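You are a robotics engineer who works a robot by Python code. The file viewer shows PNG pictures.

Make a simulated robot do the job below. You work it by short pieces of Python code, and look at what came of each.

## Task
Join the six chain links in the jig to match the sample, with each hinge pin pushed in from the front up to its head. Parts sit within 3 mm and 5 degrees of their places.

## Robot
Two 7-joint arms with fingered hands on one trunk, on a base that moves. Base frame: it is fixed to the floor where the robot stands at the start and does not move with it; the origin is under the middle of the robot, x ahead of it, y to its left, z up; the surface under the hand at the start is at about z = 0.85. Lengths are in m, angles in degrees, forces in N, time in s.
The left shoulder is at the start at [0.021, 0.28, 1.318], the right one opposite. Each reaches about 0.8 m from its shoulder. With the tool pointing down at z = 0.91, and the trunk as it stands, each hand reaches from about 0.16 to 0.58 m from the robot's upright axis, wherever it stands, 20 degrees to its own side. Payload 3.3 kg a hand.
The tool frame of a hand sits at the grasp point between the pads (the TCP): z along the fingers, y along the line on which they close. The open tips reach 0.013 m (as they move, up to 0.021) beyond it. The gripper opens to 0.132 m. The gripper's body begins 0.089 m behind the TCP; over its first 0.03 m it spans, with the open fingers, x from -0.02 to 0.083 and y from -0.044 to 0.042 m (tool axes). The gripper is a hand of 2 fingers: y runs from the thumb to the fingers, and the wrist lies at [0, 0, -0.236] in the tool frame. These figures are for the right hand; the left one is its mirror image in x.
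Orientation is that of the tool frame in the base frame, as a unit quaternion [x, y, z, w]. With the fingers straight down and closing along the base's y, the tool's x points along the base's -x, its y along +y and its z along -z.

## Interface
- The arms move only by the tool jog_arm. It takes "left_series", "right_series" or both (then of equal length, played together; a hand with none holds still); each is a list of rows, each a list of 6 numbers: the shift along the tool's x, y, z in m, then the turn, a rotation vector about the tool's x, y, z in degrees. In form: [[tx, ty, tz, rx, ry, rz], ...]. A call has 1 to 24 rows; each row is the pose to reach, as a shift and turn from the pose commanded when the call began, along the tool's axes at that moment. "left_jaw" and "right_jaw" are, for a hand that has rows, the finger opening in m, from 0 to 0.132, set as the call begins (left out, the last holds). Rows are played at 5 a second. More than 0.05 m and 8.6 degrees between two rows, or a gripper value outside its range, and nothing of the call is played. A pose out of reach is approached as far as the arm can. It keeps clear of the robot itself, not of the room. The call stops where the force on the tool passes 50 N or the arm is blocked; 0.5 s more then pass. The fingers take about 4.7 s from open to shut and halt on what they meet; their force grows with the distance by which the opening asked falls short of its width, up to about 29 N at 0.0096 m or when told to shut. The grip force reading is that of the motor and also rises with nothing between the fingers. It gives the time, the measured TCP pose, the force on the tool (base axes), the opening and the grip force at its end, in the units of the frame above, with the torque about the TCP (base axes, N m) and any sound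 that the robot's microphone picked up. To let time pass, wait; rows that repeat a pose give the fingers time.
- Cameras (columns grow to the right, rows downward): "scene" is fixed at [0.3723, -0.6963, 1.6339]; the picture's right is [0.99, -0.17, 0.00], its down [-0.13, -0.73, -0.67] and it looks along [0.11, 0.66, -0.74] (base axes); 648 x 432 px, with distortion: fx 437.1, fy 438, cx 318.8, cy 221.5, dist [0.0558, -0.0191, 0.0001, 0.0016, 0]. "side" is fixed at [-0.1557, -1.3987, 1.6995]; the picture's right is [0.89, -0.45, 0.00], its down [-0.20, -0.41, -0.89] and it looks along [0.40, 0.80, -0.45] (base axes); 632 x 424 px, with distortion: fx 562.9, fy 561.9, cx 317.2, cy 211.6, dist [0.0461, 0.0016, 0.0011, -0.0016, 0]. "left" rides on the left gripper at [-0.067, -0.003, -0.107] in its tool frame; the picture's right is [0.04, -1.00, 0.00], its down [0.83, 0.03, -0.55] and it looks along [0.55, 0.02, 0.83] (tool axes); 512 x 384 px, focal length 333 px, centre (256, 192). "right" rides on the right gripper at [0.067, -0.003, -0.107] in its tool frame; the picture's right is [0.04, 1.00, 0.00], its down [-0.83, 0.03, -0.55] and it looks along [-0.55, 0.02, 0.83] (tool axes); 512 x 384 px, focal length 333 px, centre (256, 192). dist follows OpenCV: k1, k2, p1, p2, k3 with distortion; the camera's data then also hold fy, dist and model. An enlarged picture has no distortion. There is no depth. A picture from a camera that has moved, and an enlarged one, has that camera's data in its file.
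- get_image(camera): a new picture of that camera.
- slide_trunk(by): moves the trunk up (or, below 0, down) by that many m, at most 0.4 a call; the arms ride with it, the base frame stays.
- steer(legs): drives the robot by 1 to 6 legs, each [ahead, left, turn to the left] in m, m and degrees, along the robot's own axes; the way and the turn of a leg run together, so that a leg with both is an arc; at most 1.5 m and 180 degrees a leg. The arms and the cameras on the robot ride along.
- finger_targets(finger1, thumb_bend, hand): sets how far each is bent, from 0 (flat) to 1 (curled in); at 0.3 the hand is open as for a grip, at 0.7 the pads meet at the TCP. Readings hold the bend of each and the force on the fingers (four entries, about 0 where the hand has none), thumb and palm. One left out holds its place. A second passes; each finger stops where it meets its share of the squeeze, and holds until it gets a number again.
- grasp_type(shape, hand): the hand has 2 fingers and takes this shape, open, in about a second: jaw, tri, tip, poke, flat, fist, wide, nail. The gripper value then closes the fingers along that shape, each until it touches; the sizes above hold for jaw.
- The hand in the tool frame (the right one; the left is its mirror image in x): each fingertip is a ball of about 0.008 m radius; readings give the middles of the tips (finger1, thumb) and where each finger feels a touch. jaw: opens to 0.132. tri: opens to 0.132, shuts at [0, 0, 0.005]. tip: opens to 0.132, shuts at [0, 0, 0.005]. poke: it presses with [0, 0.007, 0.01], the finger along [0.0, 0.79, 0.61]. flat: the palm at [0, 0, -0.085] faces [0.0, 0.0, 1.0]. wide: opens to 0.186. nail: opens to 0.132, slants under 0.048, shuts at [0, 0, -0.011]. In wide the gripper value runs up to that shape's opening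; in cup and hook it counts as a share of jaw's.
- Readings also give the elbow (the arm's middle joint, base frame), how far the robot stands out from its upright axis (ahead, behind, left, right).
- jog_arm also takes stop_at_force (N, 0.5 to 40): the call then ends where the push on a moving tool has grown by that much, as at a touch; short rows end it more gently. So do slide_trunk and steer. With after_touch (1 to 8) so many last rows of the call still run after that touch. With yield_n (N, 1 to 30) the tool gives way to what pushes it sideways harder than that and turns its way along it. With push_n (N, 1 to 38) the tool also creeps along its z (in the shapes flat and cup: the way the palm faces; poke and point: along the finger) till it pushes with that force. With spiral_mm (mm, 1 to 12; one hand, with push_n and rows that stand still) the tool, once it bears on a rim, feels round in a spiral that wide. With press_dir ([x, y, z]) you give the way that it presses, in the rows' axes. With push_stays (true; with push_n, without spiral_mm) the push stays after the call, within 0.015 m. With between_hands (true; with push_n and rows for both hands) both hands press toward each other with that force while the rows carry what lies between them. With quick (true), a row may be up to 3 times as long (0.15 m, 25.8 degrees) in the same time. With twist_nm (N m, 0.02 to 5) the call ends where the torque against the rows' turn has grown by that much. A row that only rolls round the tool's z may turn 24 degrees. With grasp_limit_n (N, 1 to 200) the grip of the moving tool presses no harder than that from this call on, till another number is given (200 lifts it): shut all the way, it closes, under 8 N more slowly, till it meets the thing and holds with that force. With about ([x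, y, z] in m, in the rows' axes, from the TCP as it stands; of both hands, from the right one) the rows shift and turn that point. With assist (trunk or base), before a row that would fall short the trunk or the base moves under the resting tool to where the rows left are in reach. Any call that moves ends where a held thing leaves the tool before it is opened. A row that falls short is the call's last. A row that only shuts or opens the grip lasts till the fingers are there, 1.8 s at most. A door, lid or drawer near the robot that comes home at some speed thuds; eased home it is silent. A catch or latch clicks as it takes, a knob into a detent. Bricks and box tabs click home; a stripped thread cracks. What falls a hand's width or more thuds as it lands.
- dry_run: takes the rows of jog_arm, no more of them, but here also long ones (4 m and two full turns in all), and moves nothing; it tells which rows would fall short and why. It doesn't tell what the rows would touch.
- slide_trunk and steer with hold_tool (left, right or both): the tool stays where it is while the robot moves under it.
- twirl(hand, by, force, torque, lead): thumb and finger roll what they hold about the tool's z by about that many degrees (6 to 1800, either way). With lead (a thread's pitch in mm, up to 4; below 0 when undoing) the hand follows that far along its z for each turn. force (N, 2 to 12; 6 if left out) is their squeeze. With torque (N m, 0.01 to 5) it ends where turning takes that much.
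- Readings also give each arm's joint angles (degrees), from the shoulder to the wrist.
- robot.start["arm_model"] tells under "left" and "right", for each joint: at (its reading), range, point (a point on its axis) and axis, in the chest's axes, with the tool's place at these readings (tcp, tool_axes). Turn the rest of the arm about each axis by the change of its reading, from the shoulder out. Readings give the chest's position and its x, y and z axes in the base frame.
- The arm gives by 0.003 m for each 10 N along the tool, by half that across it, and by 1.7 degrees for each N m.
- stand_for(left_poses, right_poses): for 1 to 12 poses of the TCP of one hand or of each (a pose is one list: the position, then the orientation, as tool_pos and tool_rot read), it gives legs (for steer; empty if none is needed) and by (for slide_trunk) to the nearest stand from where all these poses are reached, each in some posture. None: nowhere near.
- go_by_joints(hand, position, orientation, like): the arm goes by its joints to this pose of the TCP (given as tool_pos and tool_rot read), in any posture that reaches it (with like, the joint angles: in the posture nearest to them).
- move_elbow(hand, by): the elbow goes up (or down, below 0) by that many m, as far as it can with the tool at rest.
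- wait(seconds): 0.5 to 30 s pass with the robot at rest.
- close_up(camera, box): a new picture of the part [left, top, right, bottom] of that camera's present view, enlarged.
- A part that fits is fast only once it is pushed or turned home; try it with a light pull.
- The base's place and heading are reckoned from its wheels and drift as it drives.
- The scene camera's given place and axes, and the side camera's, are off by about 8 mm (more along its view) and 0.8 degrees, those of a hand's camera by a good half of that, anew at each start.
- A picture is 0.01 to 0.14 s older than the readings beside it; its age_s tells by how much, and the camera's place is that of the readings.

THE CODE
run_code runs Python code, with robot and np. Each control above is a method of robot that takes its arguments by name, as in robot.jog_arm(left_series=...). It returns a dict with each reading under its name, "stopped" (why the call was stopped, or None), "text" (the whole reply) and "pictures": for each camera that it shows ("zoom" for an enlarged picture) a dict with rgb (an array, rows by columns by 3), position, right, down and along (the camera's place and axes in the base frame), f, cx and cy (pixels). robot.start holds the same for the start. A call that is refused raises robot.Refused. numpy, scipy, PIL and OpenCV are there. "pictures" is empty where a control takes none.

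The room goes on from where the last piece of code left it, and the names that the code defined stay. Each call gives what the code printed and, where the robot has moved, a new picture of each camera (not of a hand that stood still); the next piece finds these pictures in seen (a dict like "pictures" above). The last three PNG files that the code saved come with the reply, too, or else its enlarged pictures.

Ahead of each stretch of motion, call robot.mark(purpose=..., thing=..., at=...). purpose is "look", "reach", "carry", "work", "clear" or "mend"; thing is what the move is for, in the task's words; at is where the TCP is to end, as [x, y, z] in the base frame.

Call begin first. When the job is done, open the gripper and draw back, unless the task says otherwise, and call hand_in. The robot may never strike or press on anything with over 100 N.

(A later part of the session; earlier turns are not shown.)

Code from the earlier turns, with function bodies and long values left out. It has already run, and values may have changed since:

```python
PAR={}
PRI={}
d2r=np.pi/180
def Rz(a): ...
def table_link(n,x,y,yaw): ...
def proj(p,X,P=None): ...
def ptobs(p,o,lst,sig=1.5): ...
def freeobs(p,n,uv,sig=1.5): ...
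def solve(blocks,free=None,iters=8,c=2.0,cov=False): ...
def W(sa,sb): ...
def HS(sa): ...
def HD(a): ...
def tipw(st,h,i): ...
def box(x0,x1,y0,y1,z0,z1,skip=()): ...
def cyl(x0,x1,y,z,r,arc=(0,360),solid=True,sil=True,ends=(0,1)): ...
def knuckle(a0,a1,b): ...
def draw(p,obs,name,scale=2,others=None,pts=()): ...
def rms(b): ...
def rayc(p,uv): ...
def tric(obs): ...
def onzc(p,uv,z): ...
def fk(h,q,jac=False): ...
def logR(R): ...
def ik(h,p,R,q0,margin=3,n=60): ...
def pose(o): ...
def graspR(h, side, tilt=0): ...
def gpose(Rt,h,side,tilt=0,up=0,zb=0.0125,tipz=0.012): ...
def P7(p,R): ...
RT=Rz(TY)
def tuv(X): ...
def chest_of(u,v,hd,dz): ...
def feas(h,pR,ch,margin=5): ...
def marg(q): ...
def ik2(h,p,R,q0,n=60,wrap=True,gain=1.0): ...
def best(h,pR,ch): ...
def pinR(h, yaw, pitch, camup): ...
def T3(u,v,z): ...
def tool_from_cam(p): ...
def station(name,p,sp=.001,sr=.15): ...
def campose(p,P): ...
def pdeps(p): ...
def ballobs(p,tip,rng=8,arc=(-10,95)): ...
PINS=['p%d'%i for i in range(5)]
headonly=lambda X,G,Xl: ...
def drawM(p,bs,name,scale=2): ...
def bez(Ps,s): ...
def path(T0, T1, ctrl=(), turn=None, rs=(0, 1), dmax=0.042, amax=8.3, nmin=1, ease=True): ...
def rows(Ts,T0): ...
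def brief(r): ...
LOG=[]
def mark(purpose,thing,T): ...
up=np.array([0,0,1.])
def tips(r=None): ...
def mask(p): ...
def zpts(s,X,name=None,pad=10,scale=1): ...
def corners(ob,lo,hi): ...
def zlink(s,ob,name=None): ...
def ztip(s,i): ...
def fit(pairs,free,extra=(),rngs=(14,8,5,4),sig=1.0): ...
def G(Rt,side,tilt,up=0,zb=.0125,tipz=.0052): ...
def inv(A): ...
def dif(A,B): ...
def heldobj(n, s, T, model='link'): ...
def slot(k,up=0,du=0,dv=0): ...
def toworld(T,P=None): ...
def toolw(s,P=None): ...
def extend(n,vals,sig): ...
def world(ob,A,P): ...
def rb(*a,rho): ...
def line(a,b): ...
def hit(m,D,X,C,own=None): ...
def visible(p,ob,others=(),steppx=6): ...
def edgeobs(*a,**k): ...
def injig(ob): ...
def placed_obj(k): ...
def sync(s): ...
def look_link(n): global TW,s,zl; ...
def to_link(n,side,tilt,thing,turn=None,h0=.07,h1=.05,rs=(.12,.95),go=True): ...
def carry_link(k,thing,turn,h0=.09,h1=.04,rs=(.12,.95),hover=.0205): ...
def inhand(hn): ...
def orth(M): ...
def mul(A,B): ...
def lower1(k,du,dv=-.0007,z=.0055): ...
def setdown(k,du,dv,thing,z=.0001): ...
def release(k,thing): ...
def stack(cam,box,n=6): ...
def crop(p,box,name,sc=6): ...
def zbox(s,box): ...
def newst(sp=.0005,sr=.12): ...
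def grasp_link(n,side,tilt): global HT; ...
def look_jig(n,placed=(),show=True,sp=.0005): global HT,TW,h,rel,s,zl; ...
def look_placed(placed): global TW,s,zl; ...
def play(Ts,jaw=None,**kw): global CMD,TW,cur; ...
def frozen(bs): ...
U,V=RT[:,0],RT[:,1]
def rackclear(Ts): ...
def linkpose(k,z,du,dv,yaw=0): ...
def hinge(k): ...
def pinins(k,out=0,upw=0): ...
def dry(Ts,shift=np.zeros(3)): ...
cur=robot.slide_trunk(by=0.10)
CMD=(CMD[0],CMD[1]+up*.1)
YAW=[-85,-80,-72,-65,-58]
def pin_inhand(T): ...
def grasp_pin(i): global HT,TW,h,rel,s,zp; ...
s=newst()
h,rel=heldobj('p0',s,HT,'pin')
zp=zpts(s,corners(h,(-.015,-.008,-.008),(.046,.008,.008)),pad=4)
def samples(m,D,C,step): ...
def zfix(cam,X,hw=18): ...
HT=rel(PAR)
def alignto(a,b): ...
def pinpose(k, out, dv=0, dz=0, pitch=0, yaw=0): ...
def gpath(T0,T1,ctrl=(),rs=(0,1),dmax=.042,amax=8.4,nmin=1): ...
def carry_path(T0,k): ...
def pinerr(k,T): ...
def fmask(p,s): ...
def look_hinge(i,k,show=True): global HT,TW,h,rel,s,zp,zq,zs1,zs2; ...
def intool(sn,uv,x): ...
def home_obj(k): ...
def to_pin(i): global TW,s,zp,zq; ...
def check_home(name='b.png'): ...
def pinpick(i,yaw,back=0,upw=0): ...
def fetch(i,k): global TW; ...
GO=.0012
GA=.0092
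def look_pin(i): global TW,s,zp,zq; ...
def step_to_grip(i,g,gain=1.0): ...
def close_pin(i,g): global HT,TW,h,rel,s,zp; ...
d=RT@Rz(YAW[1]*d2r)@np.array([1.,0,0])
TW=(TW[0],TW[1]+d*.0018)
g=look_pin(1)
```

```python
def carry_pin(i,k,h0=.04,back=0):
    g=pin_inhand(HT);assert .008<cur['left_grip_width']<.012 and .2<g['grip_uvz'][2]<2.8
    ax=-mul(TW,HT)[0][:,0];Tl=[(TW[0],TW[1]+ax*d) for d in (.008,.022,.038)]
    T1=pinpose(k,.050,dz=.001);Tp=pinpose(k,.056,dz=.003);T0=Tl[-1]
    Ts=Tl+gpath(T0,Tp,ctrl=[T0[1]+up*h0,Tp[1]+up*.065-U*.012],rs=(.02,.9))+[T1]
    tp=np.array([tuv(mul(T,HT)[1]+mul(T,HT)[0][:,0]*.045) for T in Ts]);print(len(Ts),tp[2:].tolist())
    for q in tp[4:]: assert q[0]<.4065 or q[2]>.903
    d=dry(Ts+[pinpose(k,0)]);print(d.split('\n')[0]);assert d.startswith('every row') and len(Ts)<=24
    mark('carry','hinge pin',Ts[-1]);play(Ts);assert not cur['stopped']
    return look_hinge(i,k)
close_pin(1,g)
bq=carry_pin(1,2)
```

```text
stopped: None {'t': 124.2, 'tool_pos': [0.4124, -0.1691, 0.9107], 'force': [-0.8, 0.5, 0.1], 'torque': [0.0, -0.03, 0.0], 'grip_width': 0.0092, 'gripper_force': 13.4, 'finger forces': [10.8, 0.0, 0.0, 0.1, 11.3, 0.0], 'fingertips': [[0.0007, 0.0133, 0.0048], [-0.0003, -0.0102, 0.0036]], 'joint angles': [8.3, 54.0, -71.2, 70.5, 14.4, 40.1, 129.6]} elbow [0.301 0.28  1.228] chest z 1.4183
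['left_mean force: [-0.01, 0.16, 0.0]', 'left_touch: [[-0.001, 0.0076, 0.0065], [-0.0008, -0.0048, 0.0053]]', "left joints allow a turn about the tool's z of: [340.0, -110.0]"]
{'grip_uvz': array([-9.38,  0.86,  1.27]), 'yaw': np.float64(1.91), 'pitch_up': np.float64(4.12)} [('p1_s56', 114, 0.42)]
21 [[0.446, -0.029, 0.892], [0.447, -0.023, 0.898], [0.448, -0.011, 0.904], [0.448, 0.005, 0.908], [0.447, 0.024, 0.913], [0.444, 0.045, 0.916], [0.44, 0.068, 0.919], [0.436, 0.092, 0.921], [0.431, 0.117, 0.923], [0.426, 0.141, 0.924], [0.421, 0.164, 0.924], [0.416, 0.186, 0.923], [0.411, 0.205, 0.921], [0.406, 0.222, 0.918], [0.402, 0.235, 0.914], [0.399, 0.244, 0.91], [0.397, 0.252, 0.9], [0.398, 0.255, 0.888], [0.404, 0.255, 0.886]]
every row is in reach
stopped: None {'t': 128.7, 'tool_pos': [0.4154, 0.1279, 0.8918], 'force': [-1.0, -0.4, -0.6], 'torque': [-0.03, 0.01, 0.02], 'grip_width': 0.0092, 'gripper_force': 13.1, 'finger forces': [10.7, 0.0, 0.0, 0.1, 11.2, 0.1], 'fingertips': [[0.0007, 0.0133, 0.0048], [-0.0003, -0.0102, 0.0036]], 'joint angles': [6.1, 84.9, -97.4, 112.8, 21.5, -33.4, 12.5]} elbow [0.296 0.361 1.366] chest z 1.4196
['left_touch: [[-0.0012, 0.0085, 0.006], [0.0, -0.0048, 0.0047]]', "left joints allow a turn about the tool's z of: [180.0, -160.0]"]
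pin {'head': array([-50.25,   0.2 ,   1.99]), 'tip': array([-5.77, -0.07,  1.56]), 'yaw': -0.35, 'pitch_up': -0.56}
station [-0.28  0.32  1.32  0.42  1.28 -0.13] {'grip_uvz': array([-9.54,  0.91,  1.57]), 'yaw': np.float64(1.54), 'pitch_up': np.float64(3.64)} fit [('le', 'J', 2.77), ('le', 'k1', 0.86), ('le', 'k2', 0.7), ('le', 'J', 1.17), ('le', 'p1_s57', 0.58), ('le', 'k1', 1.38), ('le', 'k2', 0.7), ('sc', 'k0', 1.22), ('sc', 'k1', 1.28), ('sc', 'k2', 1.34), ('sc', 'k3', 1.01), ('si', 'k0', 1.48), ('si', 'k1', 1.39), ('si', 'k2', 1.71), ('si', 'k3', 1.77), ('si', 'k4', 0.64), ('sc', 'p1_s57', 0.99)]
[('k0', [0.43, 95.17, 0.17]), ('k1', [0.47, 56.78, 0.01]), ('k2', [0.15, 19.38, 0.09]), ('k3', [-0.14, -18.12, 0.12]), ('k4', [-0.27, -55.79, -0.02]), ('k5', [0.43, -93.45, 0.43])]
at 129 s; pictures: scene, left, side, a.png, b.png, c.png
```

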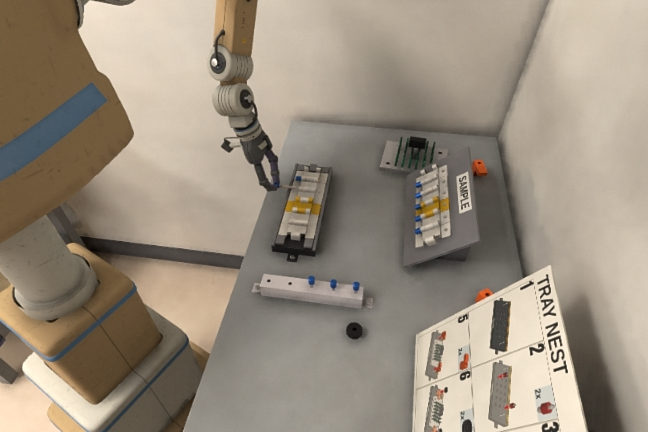

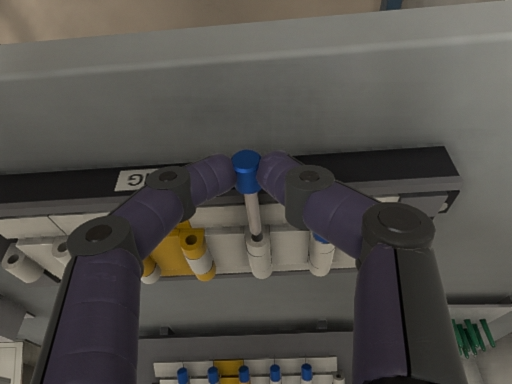

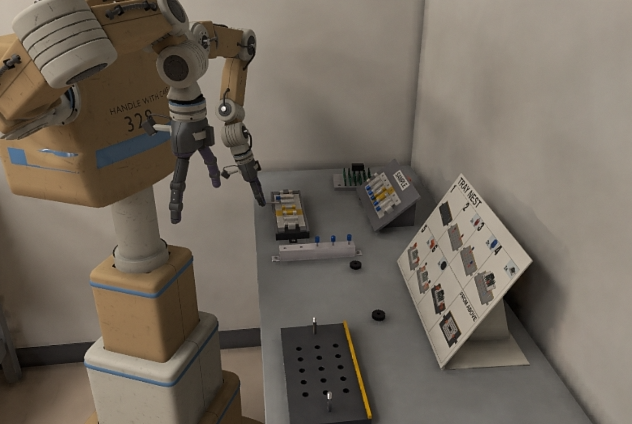

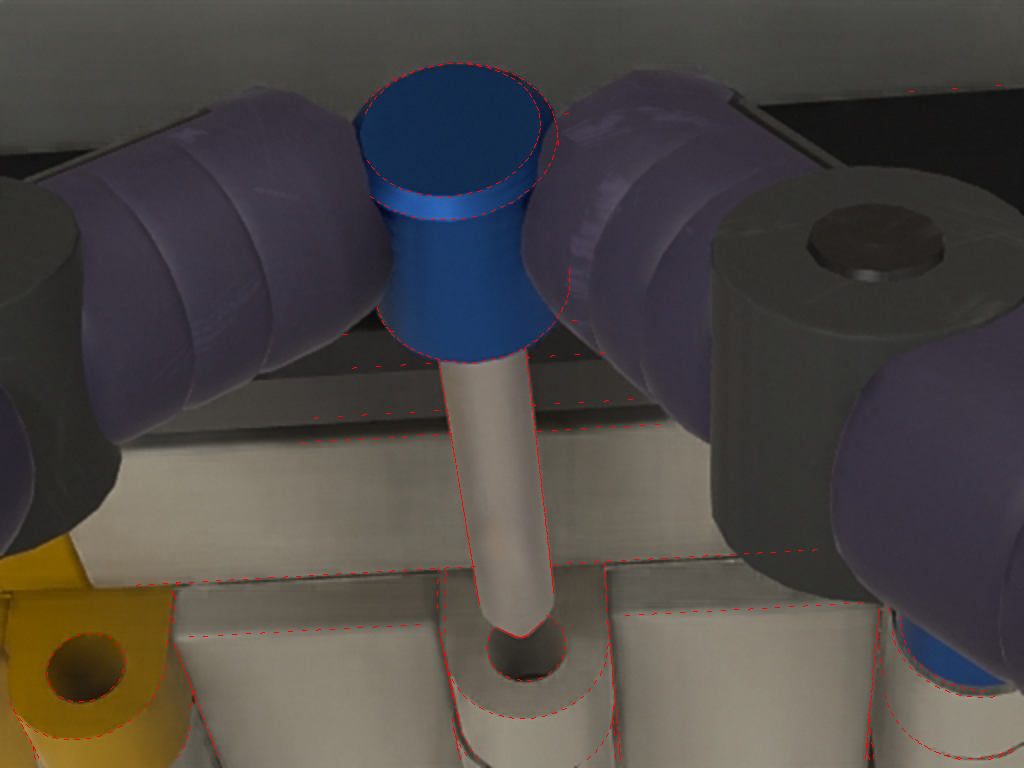

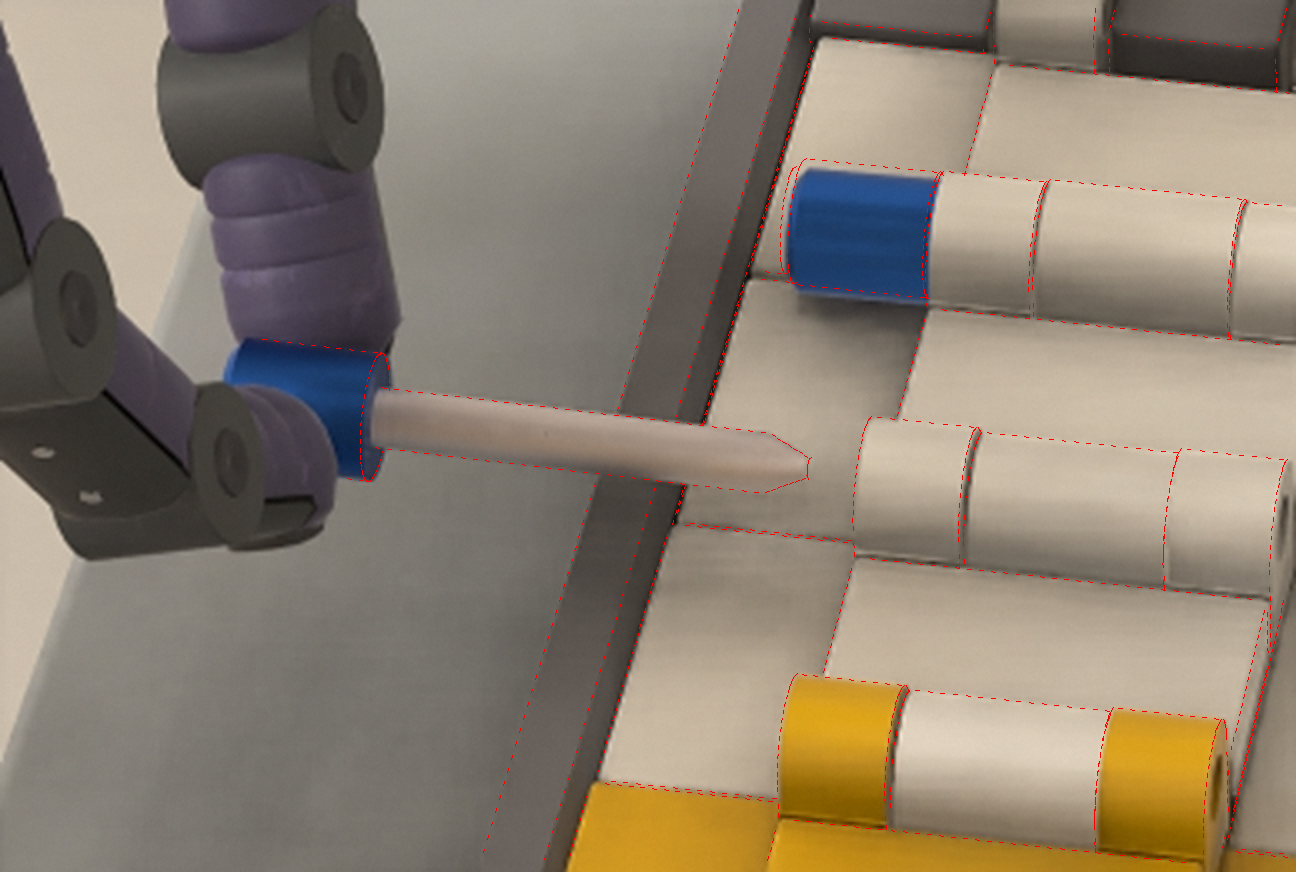

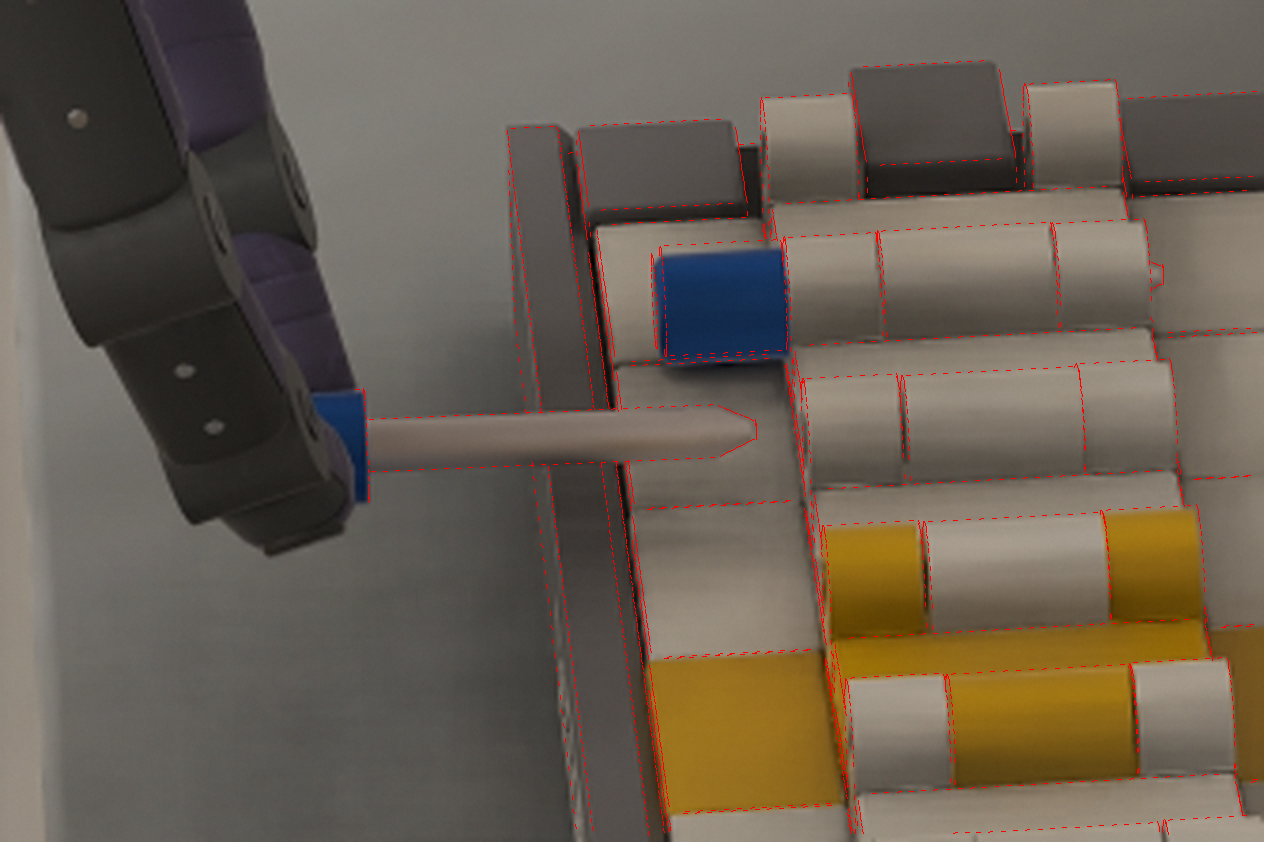

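```python
def insert(i,k,dv=-.0002):
    global TW
    mark('work','hinge pin',pinpose(k,0))
    Ts=[pinpose(k,o_,dv=dv,dz=.0002,pitch=-.6) for o_ in (.047,.043,.038,.033,.028,.023,.018,.013,.008,.004,.001,-.001,-.0025)]
    play(Ts,stop_at_force=7);print('force uvz',RT.T@cur['left_force'])
    if not cur['stopped']: TW=(TW[0],TW[1]-U*.002)
    return look_hinge(i,k)
bq=insert(1,2)
```

```text
stopped: None {'t': 131.5, 'tool_pos': [0.4623, 0.1116, 0.8911], 'force': [-4.3, 0.7, 1.1], 'torque': [0.02, 0.03, -0.01], 'grip_width': 0.0089, 'gripper_force': 12.9, 'finger forces': [11.6, 0.0, 0.1, 0.0, 12.6, 0.0], 'fingertips': [[0.0001, 0.0115, 0.0051], [-0.0003, -0.0102, 0.0036]], 'joint angles': [12.6, 85.5, -91.3, 108.4, 5.9, -29.5, 19.7]} elbow [0.306 0.358 1.368] chest z 1.419
['left_touch: [[-0.0012, 0.0081, 0.0074], [-0.0015, -0.0067, 0.006]]', "left joints allow a turn about the tool's z of: [190.0, -150.0]"]
force uvz [-4.2881 -0.7698  1.1   ]
pin {'head': array([ 0.01, -0.2 ,  0.32]), 'tip': array([44.49, -0.39,  0.11]), 'yaw': -0.25, 'pitch_up': -0.26}
station [-0.04 -0.41 -0.    3.66  3.12 -1.63] {'grip_uvz': array([-9.38,  0.45,  1.89]), 'yaw': np.float64(1.35), 'pitch_up': np.float64(4.21)} fit [('le', 'k2', 0.65), ('le', 'J', 0.99), ('le', 'p1_s58', 0.73), ('le', 'k1', 1.01), ('le', 'k2', 0.93), ('sc', 'k0', 1.46), ('sc', 'k1', 1.25), ('sc', 'k2', 1.21), ('sc', 'k3', 0.86), ('si', 'k0', 0.65), ('si', 'k1', 1.12), ('si', 'k2', 1.17), ('si', 'k3', 1.67), ('si', 'k4', 0.81)]
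[('k0', [0.33, 95.09, 0.16]), ('k1', [0.42, 56.94, -0.19]), ('k2', [0.38, 19.3, -0.35]), ('k3', [0.03, -18.48, -0.03]), ('k4', [-0.15, -55.99, -0.03]), ('k5', [0.5, -93.56, 0.43])]
at 132 s; pictures: scene, left, side, a.png, b.png, c.png
```

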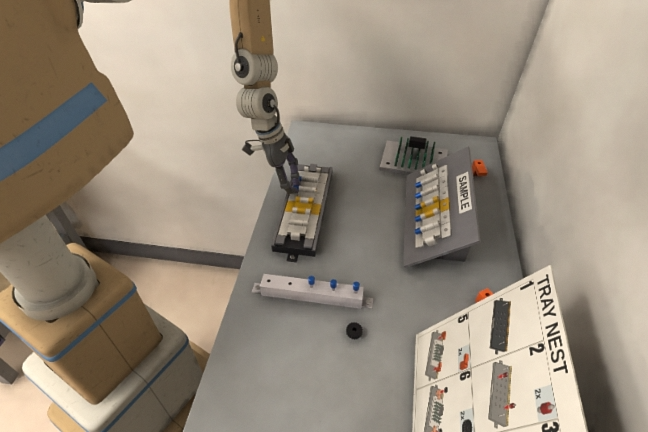

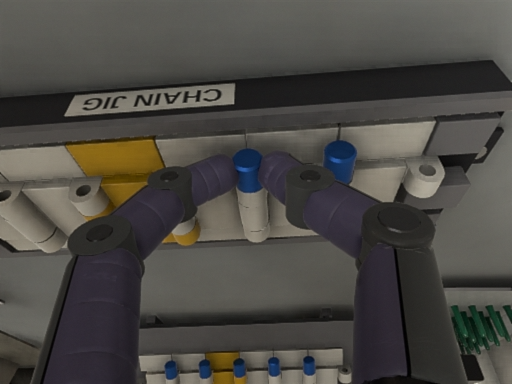

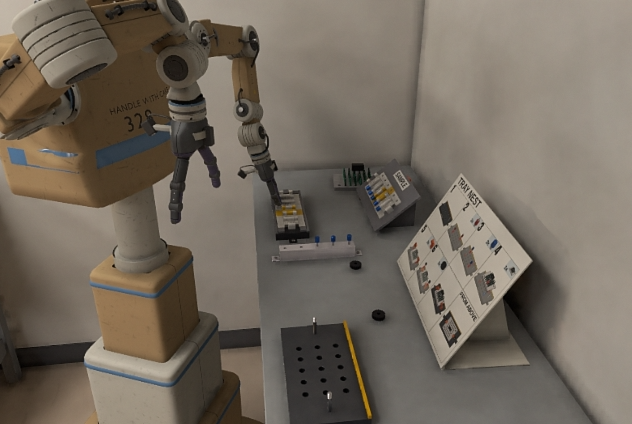

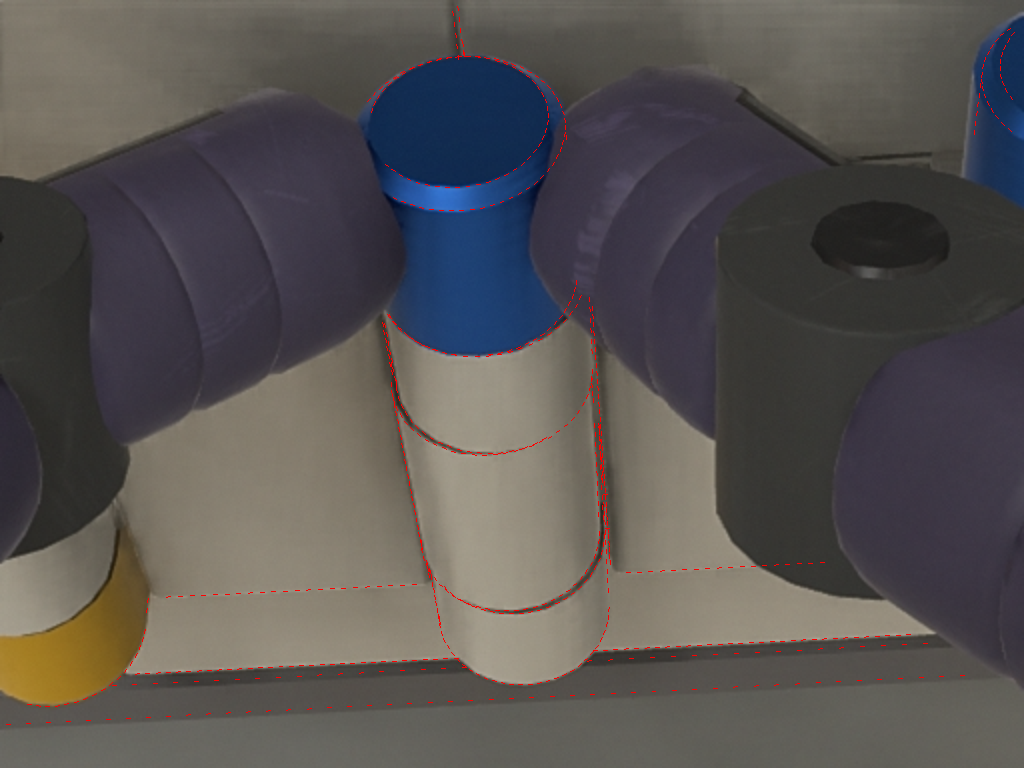

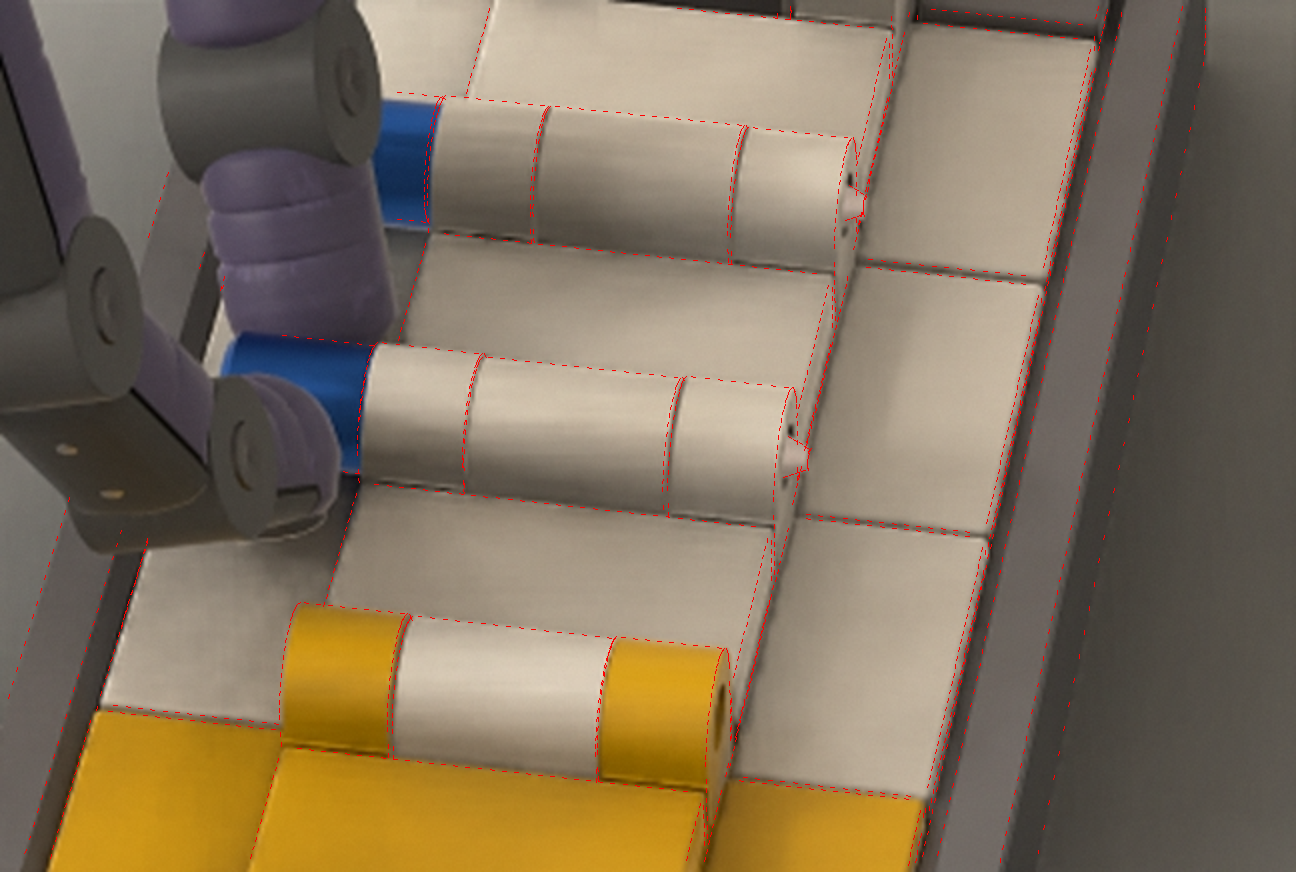

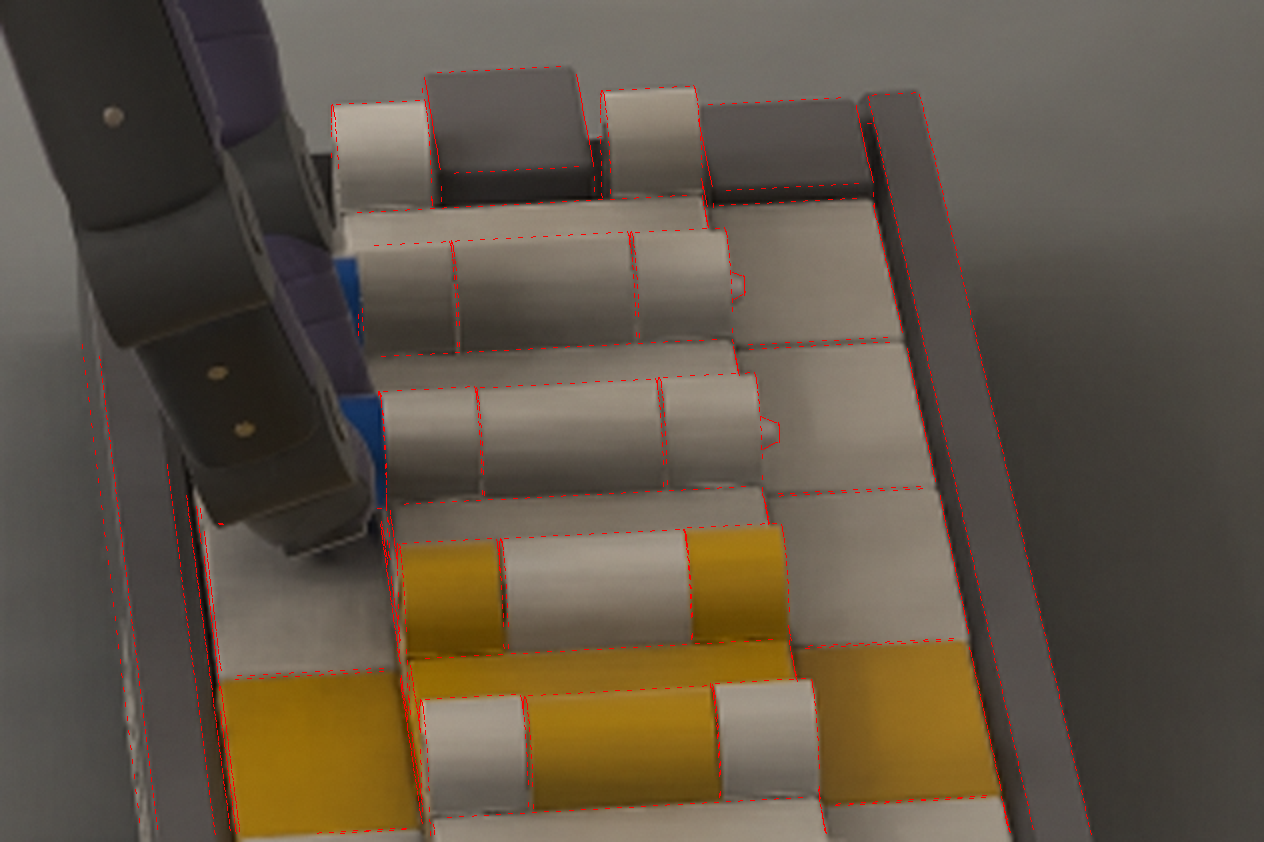

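```python
T0=TW;C0=CMD
play([(T0[0],T0[1]+U*d) for d in (.0015,.003,.0045,.0055,.0055)],stop_at_force=13)
print('force uvz',RT.T@cur['left_force'],dif(CMD,C0))
TW=T0;bq=look_hinge(1,2)
```

```text
stopped: None {'t': 132.7, 'tool_pos': [0.4626, 0.1097, 0.8915], 'force': [-12.4, 3.9, 3.2], 'torque': [0.04, 0.1, 0.07], 'grip_width': 0.0092, 'gripper_force': 13.2, 'finger forces': [12.4, 0.0, 0.0, 0.0, 17.3, 0.0], 'fingertips': [[0.0001, 0.0115, 0.0051], [-0.0003, -0.0102, 0.0036]], 'joint angles': [13.3, 85.4, -90.6, 108.0, 3.7, -29.1, 20.5]} elbow [0.306 0.356 1.369] chest z 1.4188
['left_touch: [[-0.0008, 0.0073, 0.0047], [0.0011, -0.0077, 0.0084]]', "left joints allow a turn about the tool's z of: [190.0, -150.0]"]
force uvz [-12.9912  -0.4455   3.2   ] [5.5  0.01 0.02 0.   0.   0.  ]
pin {'head': array([-0.08, -0.16,  0.28]), 'tip': array([44.4 , -0.45,  0.05]), 'yaw': -0.37, 'pitch_up': -0.3}
station [ 1.1  -0.4   0.1   5.5   8.56 -0.42] {'grip_uvz': array([-8.21,  0.39,  2.02]), 'yaw': np.float64(1.25), 'pitch_up': np.float64(4.74)} fit [('le', 'k1', 1.19), ('le', 'k2', 0.71), ('le', 'J', 0.99), ('le', 'k2', 0.59), ('le', 'p1_s59', 0.61), ('le', 'k1', 0.81), ('le', 'k2', 0.87), ('sc', 'k0', 1.35), ('sc', 'k1', 1.26), ('sc', 'k2', 1.18), ('sc', 'k3', 0.95), ('si', 'k0', 0.7), ('si', 'k1', 1.24), ('si', 'k2', 1.36), ('si', 'k3', 1.57), ('si', 'k4', 0.77)]
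[('k0', [0.34, 95.09, 0.18]), ('k1', [0.51, 57.14, -0.12]), ('k2', [0.37, 19.35, -0.4]), ('k3', [0.02, -18.5, -0.03]), ('k4', [-0.13, -56.01, 0.02]), ('k5', [0.57, -93.58, 0.4])]
at 133 s; pictures: scene, side, a.png, b.png, c.png
```

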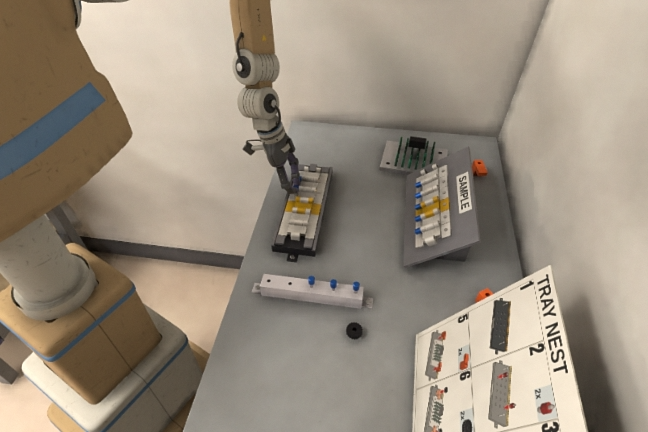

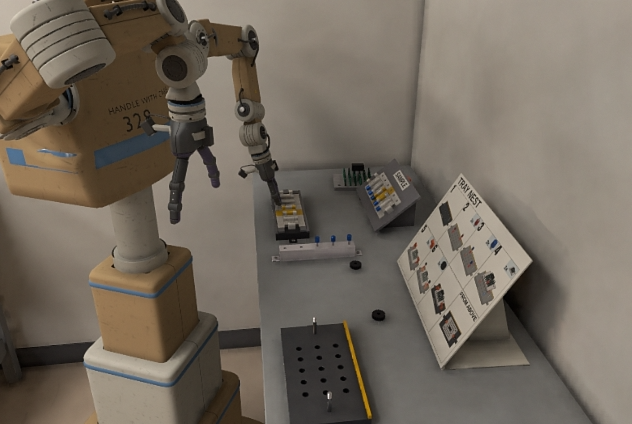

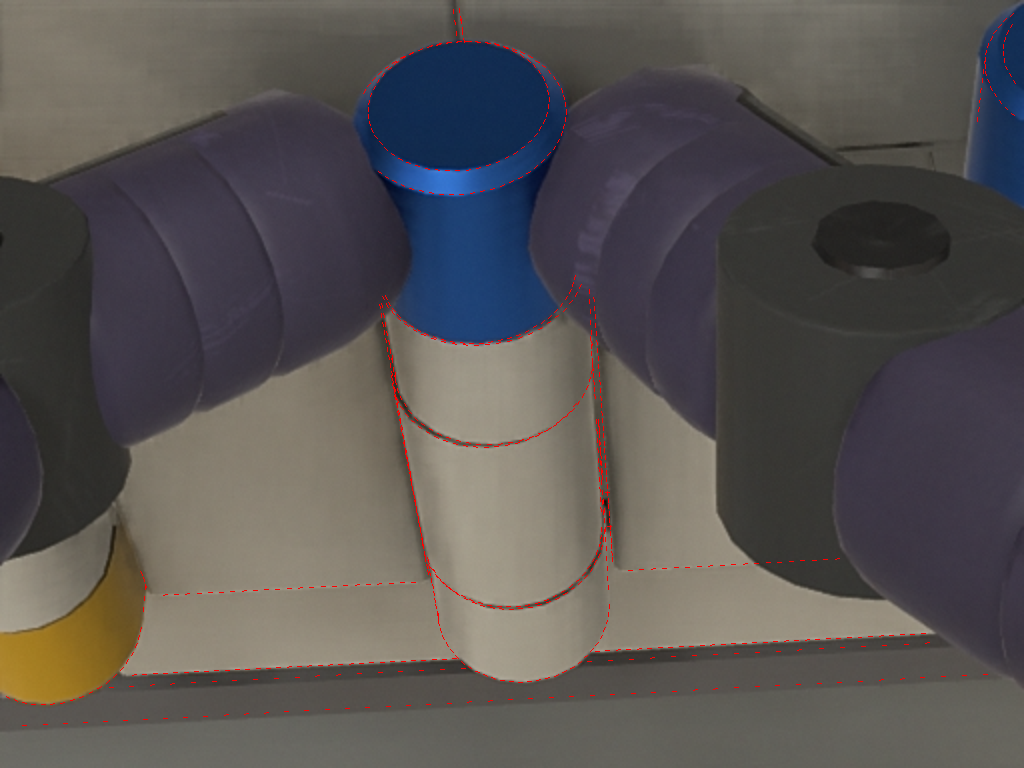

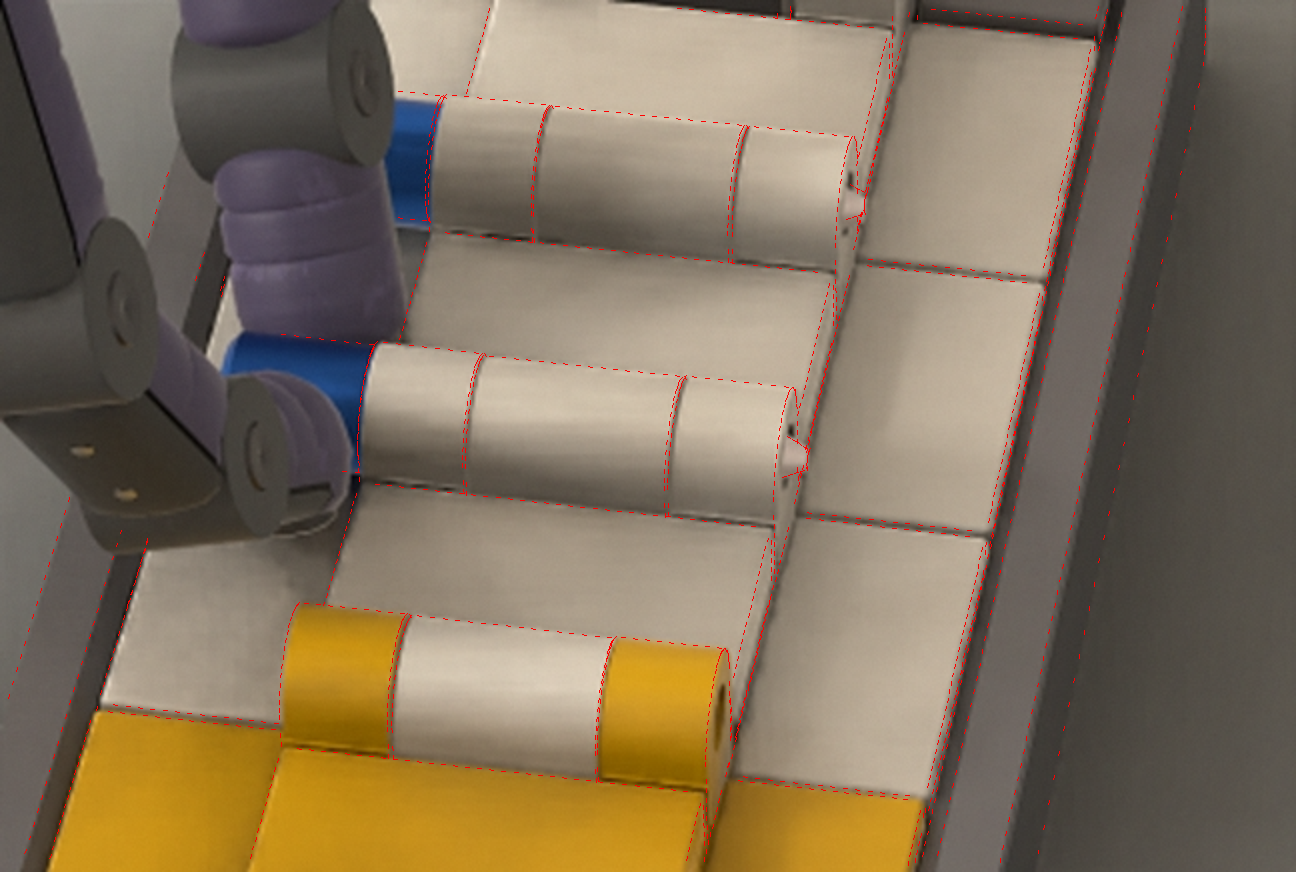

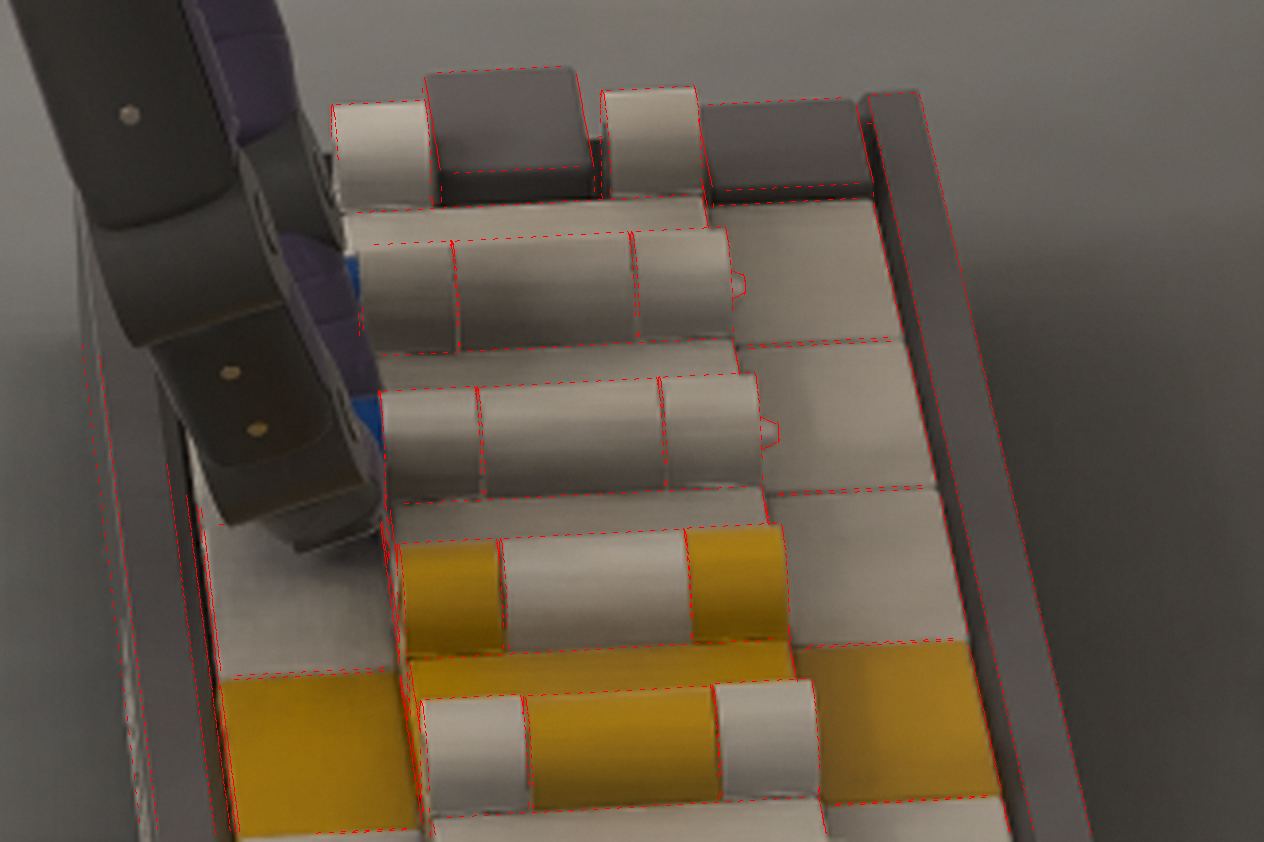

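```python
import inspect
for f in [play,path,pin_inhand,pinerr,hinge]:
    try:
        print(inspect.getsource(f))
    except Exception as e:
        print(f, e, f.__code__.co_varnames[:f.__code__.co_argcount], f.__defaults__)
print(pin_inhand(HT), pinerr(2,mul(TW,HT)))
print(tuv(TW[1]), tuv(np.array(cur['left_tool_pos'])))
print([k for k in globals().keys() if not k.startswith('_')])
```

```text
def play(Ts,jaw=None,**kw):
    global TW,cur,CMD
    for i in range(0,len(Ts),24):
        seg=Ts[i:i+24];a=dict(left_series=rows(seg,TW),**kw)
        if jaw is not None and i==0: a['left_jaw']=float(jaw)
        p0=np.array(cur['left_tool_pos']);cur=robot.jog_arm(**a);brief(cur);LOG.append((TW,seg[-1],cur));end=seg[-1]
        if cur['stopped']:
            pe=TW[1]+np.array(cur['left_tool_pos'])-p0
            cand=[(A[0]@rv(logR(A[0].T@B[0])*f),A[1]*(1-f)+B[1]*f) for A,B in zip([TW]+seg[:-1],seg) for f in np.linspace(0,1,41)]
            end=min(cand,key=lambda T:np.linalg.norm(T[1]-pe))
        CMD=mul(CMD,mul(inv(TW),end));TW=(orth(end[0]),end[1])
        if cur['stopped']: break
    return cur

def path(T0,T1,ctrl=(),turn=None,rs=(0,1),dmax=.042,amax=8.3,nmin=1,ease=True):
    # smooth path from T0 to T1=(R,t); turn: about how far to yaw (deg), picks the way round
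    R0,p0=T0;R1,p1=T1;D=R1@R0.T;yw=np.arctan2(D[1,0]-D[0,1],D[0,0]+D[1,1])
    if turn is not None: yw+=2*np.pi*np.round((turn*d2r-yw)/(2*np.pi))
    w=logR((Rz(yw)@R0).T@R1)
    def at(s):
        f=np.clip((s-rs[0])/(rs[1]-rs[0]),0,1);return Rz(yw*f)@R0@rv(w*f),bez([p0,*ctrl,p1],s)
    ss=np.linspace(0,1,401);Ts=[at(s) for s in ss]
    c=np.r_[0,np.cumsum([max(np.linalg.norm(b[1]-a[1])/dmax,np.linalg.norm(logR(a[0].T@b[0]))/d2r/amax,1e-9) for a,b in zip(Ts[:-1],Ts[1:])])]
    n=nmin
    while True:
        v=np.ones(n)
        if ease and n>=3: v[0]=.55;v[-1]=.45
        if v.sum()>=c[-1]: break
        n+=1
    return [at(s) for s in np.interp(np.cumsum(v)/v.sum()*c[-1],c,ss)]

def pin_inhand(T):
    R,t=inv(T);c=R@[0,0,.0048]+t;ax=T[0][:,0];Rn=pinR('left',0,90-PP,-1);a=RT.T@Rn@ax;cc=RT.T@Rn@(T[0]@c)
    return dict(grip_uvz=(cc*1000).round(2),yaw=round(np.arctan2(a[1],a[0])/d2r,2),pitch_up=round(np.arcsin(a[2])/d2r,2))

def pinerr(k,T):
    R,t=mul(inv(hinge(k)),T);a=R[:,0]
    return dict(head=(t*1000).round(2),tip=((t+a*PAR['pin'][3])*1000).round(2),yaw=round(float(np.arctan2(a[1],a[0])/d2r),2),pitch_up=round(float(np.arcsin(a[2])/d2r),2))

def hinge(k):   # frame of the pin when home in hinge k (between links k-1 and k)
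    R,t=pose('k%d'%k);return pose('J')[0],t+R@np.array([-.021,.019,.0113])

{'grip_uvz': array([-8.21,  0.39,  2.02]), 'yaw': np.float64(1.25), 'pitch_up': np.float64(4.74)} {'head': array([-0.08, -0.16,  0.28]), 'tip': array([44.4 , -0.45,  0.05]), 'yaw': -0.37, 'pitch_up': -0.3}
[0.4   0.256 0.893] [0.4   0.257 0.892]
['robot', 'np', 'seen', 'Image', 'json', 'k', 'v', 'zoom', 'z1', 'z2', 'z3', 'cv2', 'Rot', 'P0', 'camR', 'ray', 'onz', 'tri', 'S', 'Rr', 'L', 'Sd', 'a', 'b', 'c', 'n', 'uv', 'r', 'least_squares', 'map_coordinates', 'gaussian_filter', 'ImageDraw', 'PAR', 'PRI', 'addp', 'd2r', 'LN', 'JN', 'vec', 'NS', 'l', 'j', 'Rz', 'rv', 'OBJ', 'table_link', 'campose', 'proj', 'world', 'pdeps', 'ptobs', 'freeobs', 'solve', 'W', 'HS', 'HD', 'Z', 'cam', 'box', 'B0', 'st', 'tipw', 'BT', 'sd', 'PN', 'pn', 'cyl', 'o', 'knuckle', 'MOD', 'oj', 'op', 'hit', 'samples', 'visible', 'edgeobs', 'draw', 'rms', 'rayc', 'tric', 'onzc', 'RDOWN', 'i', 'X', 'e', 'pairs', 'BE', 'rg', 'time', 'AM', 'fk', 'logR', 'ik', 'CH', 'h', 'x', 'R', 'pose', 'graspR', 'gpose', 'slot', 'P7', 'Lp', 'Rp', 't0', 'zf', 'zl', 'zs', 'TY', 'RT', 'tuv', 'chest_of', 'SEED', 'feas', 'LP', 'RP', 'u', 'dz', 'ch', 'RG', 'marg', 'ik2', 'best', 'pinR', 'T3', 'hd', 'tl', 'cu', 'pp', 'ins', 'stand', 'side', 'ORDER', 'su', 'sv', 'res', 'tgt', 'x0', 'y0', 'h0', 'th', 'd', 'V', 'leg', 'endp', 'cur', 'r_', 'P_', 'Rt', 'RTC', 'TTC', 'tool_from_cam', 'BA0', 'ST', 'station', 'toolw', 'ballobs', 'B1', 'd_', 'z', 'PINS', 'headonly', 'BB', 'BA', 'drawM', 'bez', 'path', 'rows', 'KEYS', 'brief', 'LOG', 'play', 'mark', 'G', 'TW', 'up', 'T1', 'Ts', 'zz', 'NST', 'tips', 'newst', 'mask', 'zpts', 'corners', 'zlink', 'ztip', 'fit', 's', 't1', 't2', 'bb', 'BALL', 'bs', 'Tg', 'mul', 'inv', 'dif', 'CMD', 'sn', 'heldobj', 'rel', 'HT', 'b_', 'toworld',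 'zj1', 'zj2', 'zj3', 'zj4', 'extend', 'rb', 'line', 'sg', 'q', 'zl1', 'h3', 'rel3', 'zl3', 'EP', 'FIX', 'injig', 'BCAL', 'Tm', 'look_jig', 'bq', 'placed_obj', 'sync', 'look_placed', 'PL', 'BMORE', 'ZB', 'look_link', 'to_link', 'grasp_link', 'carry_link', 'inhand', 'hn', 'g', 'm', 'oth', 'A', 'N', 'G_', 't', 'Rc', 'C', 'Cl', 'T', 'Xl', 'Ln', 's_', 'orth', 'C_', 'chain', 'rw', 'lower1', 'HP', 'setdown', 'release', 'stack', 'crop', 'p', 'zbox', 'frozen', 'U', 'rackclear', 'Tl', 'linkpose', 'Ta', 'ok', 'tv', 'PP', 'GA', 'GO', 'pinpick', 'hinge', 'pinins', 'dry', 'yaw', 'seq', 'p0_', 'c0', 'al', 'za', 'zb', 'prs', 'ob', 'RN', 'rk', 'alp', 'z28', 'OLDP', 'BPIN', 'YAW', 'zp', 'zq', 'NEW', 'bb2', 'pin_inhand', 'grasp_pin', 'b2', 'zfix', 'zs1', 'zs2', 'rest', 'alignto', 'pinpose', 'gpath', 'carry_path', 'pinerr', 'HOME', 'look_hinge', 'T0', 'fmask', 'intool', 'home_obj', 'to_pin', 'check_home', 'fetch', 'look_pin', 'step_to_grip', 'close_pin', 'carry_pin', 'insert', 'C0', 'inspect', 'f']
at 133 s; pictures: none, as the robot has not moved
```

```python
TW0=TW
mark('work','hinge pin',(TW[0],TW[1]-U*.002))
play([(TW[0],TW[1]-U*d) for d in (.003,.006,.0085,.010)])
print('force uvz',RT.T@cur['left_force'],tuv(np.array(cur['left_tool_pos'])),RT.T@(np.array(cur['left_tool_pos'])-np.array(LOG[-2][2]['left_tool_pos']))*1000)
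TW=(TW[0],TW0[1]+np.array(cur['left_tool_pos'])-np.array(LOG[-2][2]['left_tool_pos']))
b=look_hinge(1,2)
```

```text
stopped: None {'t': 134.0, 'tool_pos': [0.4607, 0.1098, 0.8909], 'force': [0.4, -0.1, 1.4], 'torque': [0.03, 0.0, -0.03], 'grip_width': 0.0092, 'gripper_force': 7.8, 'finger forces': [10.9, 0.0, 0.0, 0.1, 13.1, 0.0], 'fingertips': [[0.0001, 0.0115, 0.0051], [-0.0003, -0.0102, 0.0036]], 'joint angles': [12.0, 85.5, -91.4, 108.7, 7.0, -30.0, 19.2]} elbow [0.303 0.353 1.37 ] chest z 1.4189
['left_touch: [[-0.0013, 0.0074, 0.0064], [-0.0007, -0.0069, 0.0068]]', "left joints allow a turn about the tool's z of: [190.0, -150.0]"]
force uvz [0.4105 0.0387 1.4   ] [0.398 0.257 0.891] [-1.8251 -0.5375 -0.6   ]
pin {'head': array([-1.92, -0.33,  1.51]), 'tip': array([42.54, -1.72,  1.91]), 'yaw': -1.79, 'pitch_up': 0.51}
station [ 0.35  0.7   0.86 -4.79 -8.98  0.75] {'grip_uvz': array([-7.84,  0.57,  1.17]), 'yaw': np.float64(-0.22), 'pitch_up': np.float64(4.98)} fit [('le', 'k2', 0.74), ('le', 'J', 1.03), ('le', 'p1_s60', 0.95), ('le', 'k1', 0.83), ('le', 'k2', 0.77), ('sc', 'k0', 1.6), ('sc', 'k1', 1.18), ('sc', 'k2', 1.27), ('sc', 'k3', 1.36), ('si', 'k0', 0.87), ('si', 'k1', 1.27), ('si', 'k2', 1.36), ('si', 'k3', 1.51), ('si', 'k4', 0.7)]
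[('k0', [0.26, 95.11, 0.02]), ('k1', [0.25, 57.22, -0.11]), ('k2', [0.17, 19.5, -0.58]), ('k3', [-0.07, -18.4, -0.03]), ('k4', [-0.21, -56.18, -0.07]), ('k5', [0.2, -93.64, 0.39])]
at 134 s; pictures: scene, side, a.png, b.png, c.png
```

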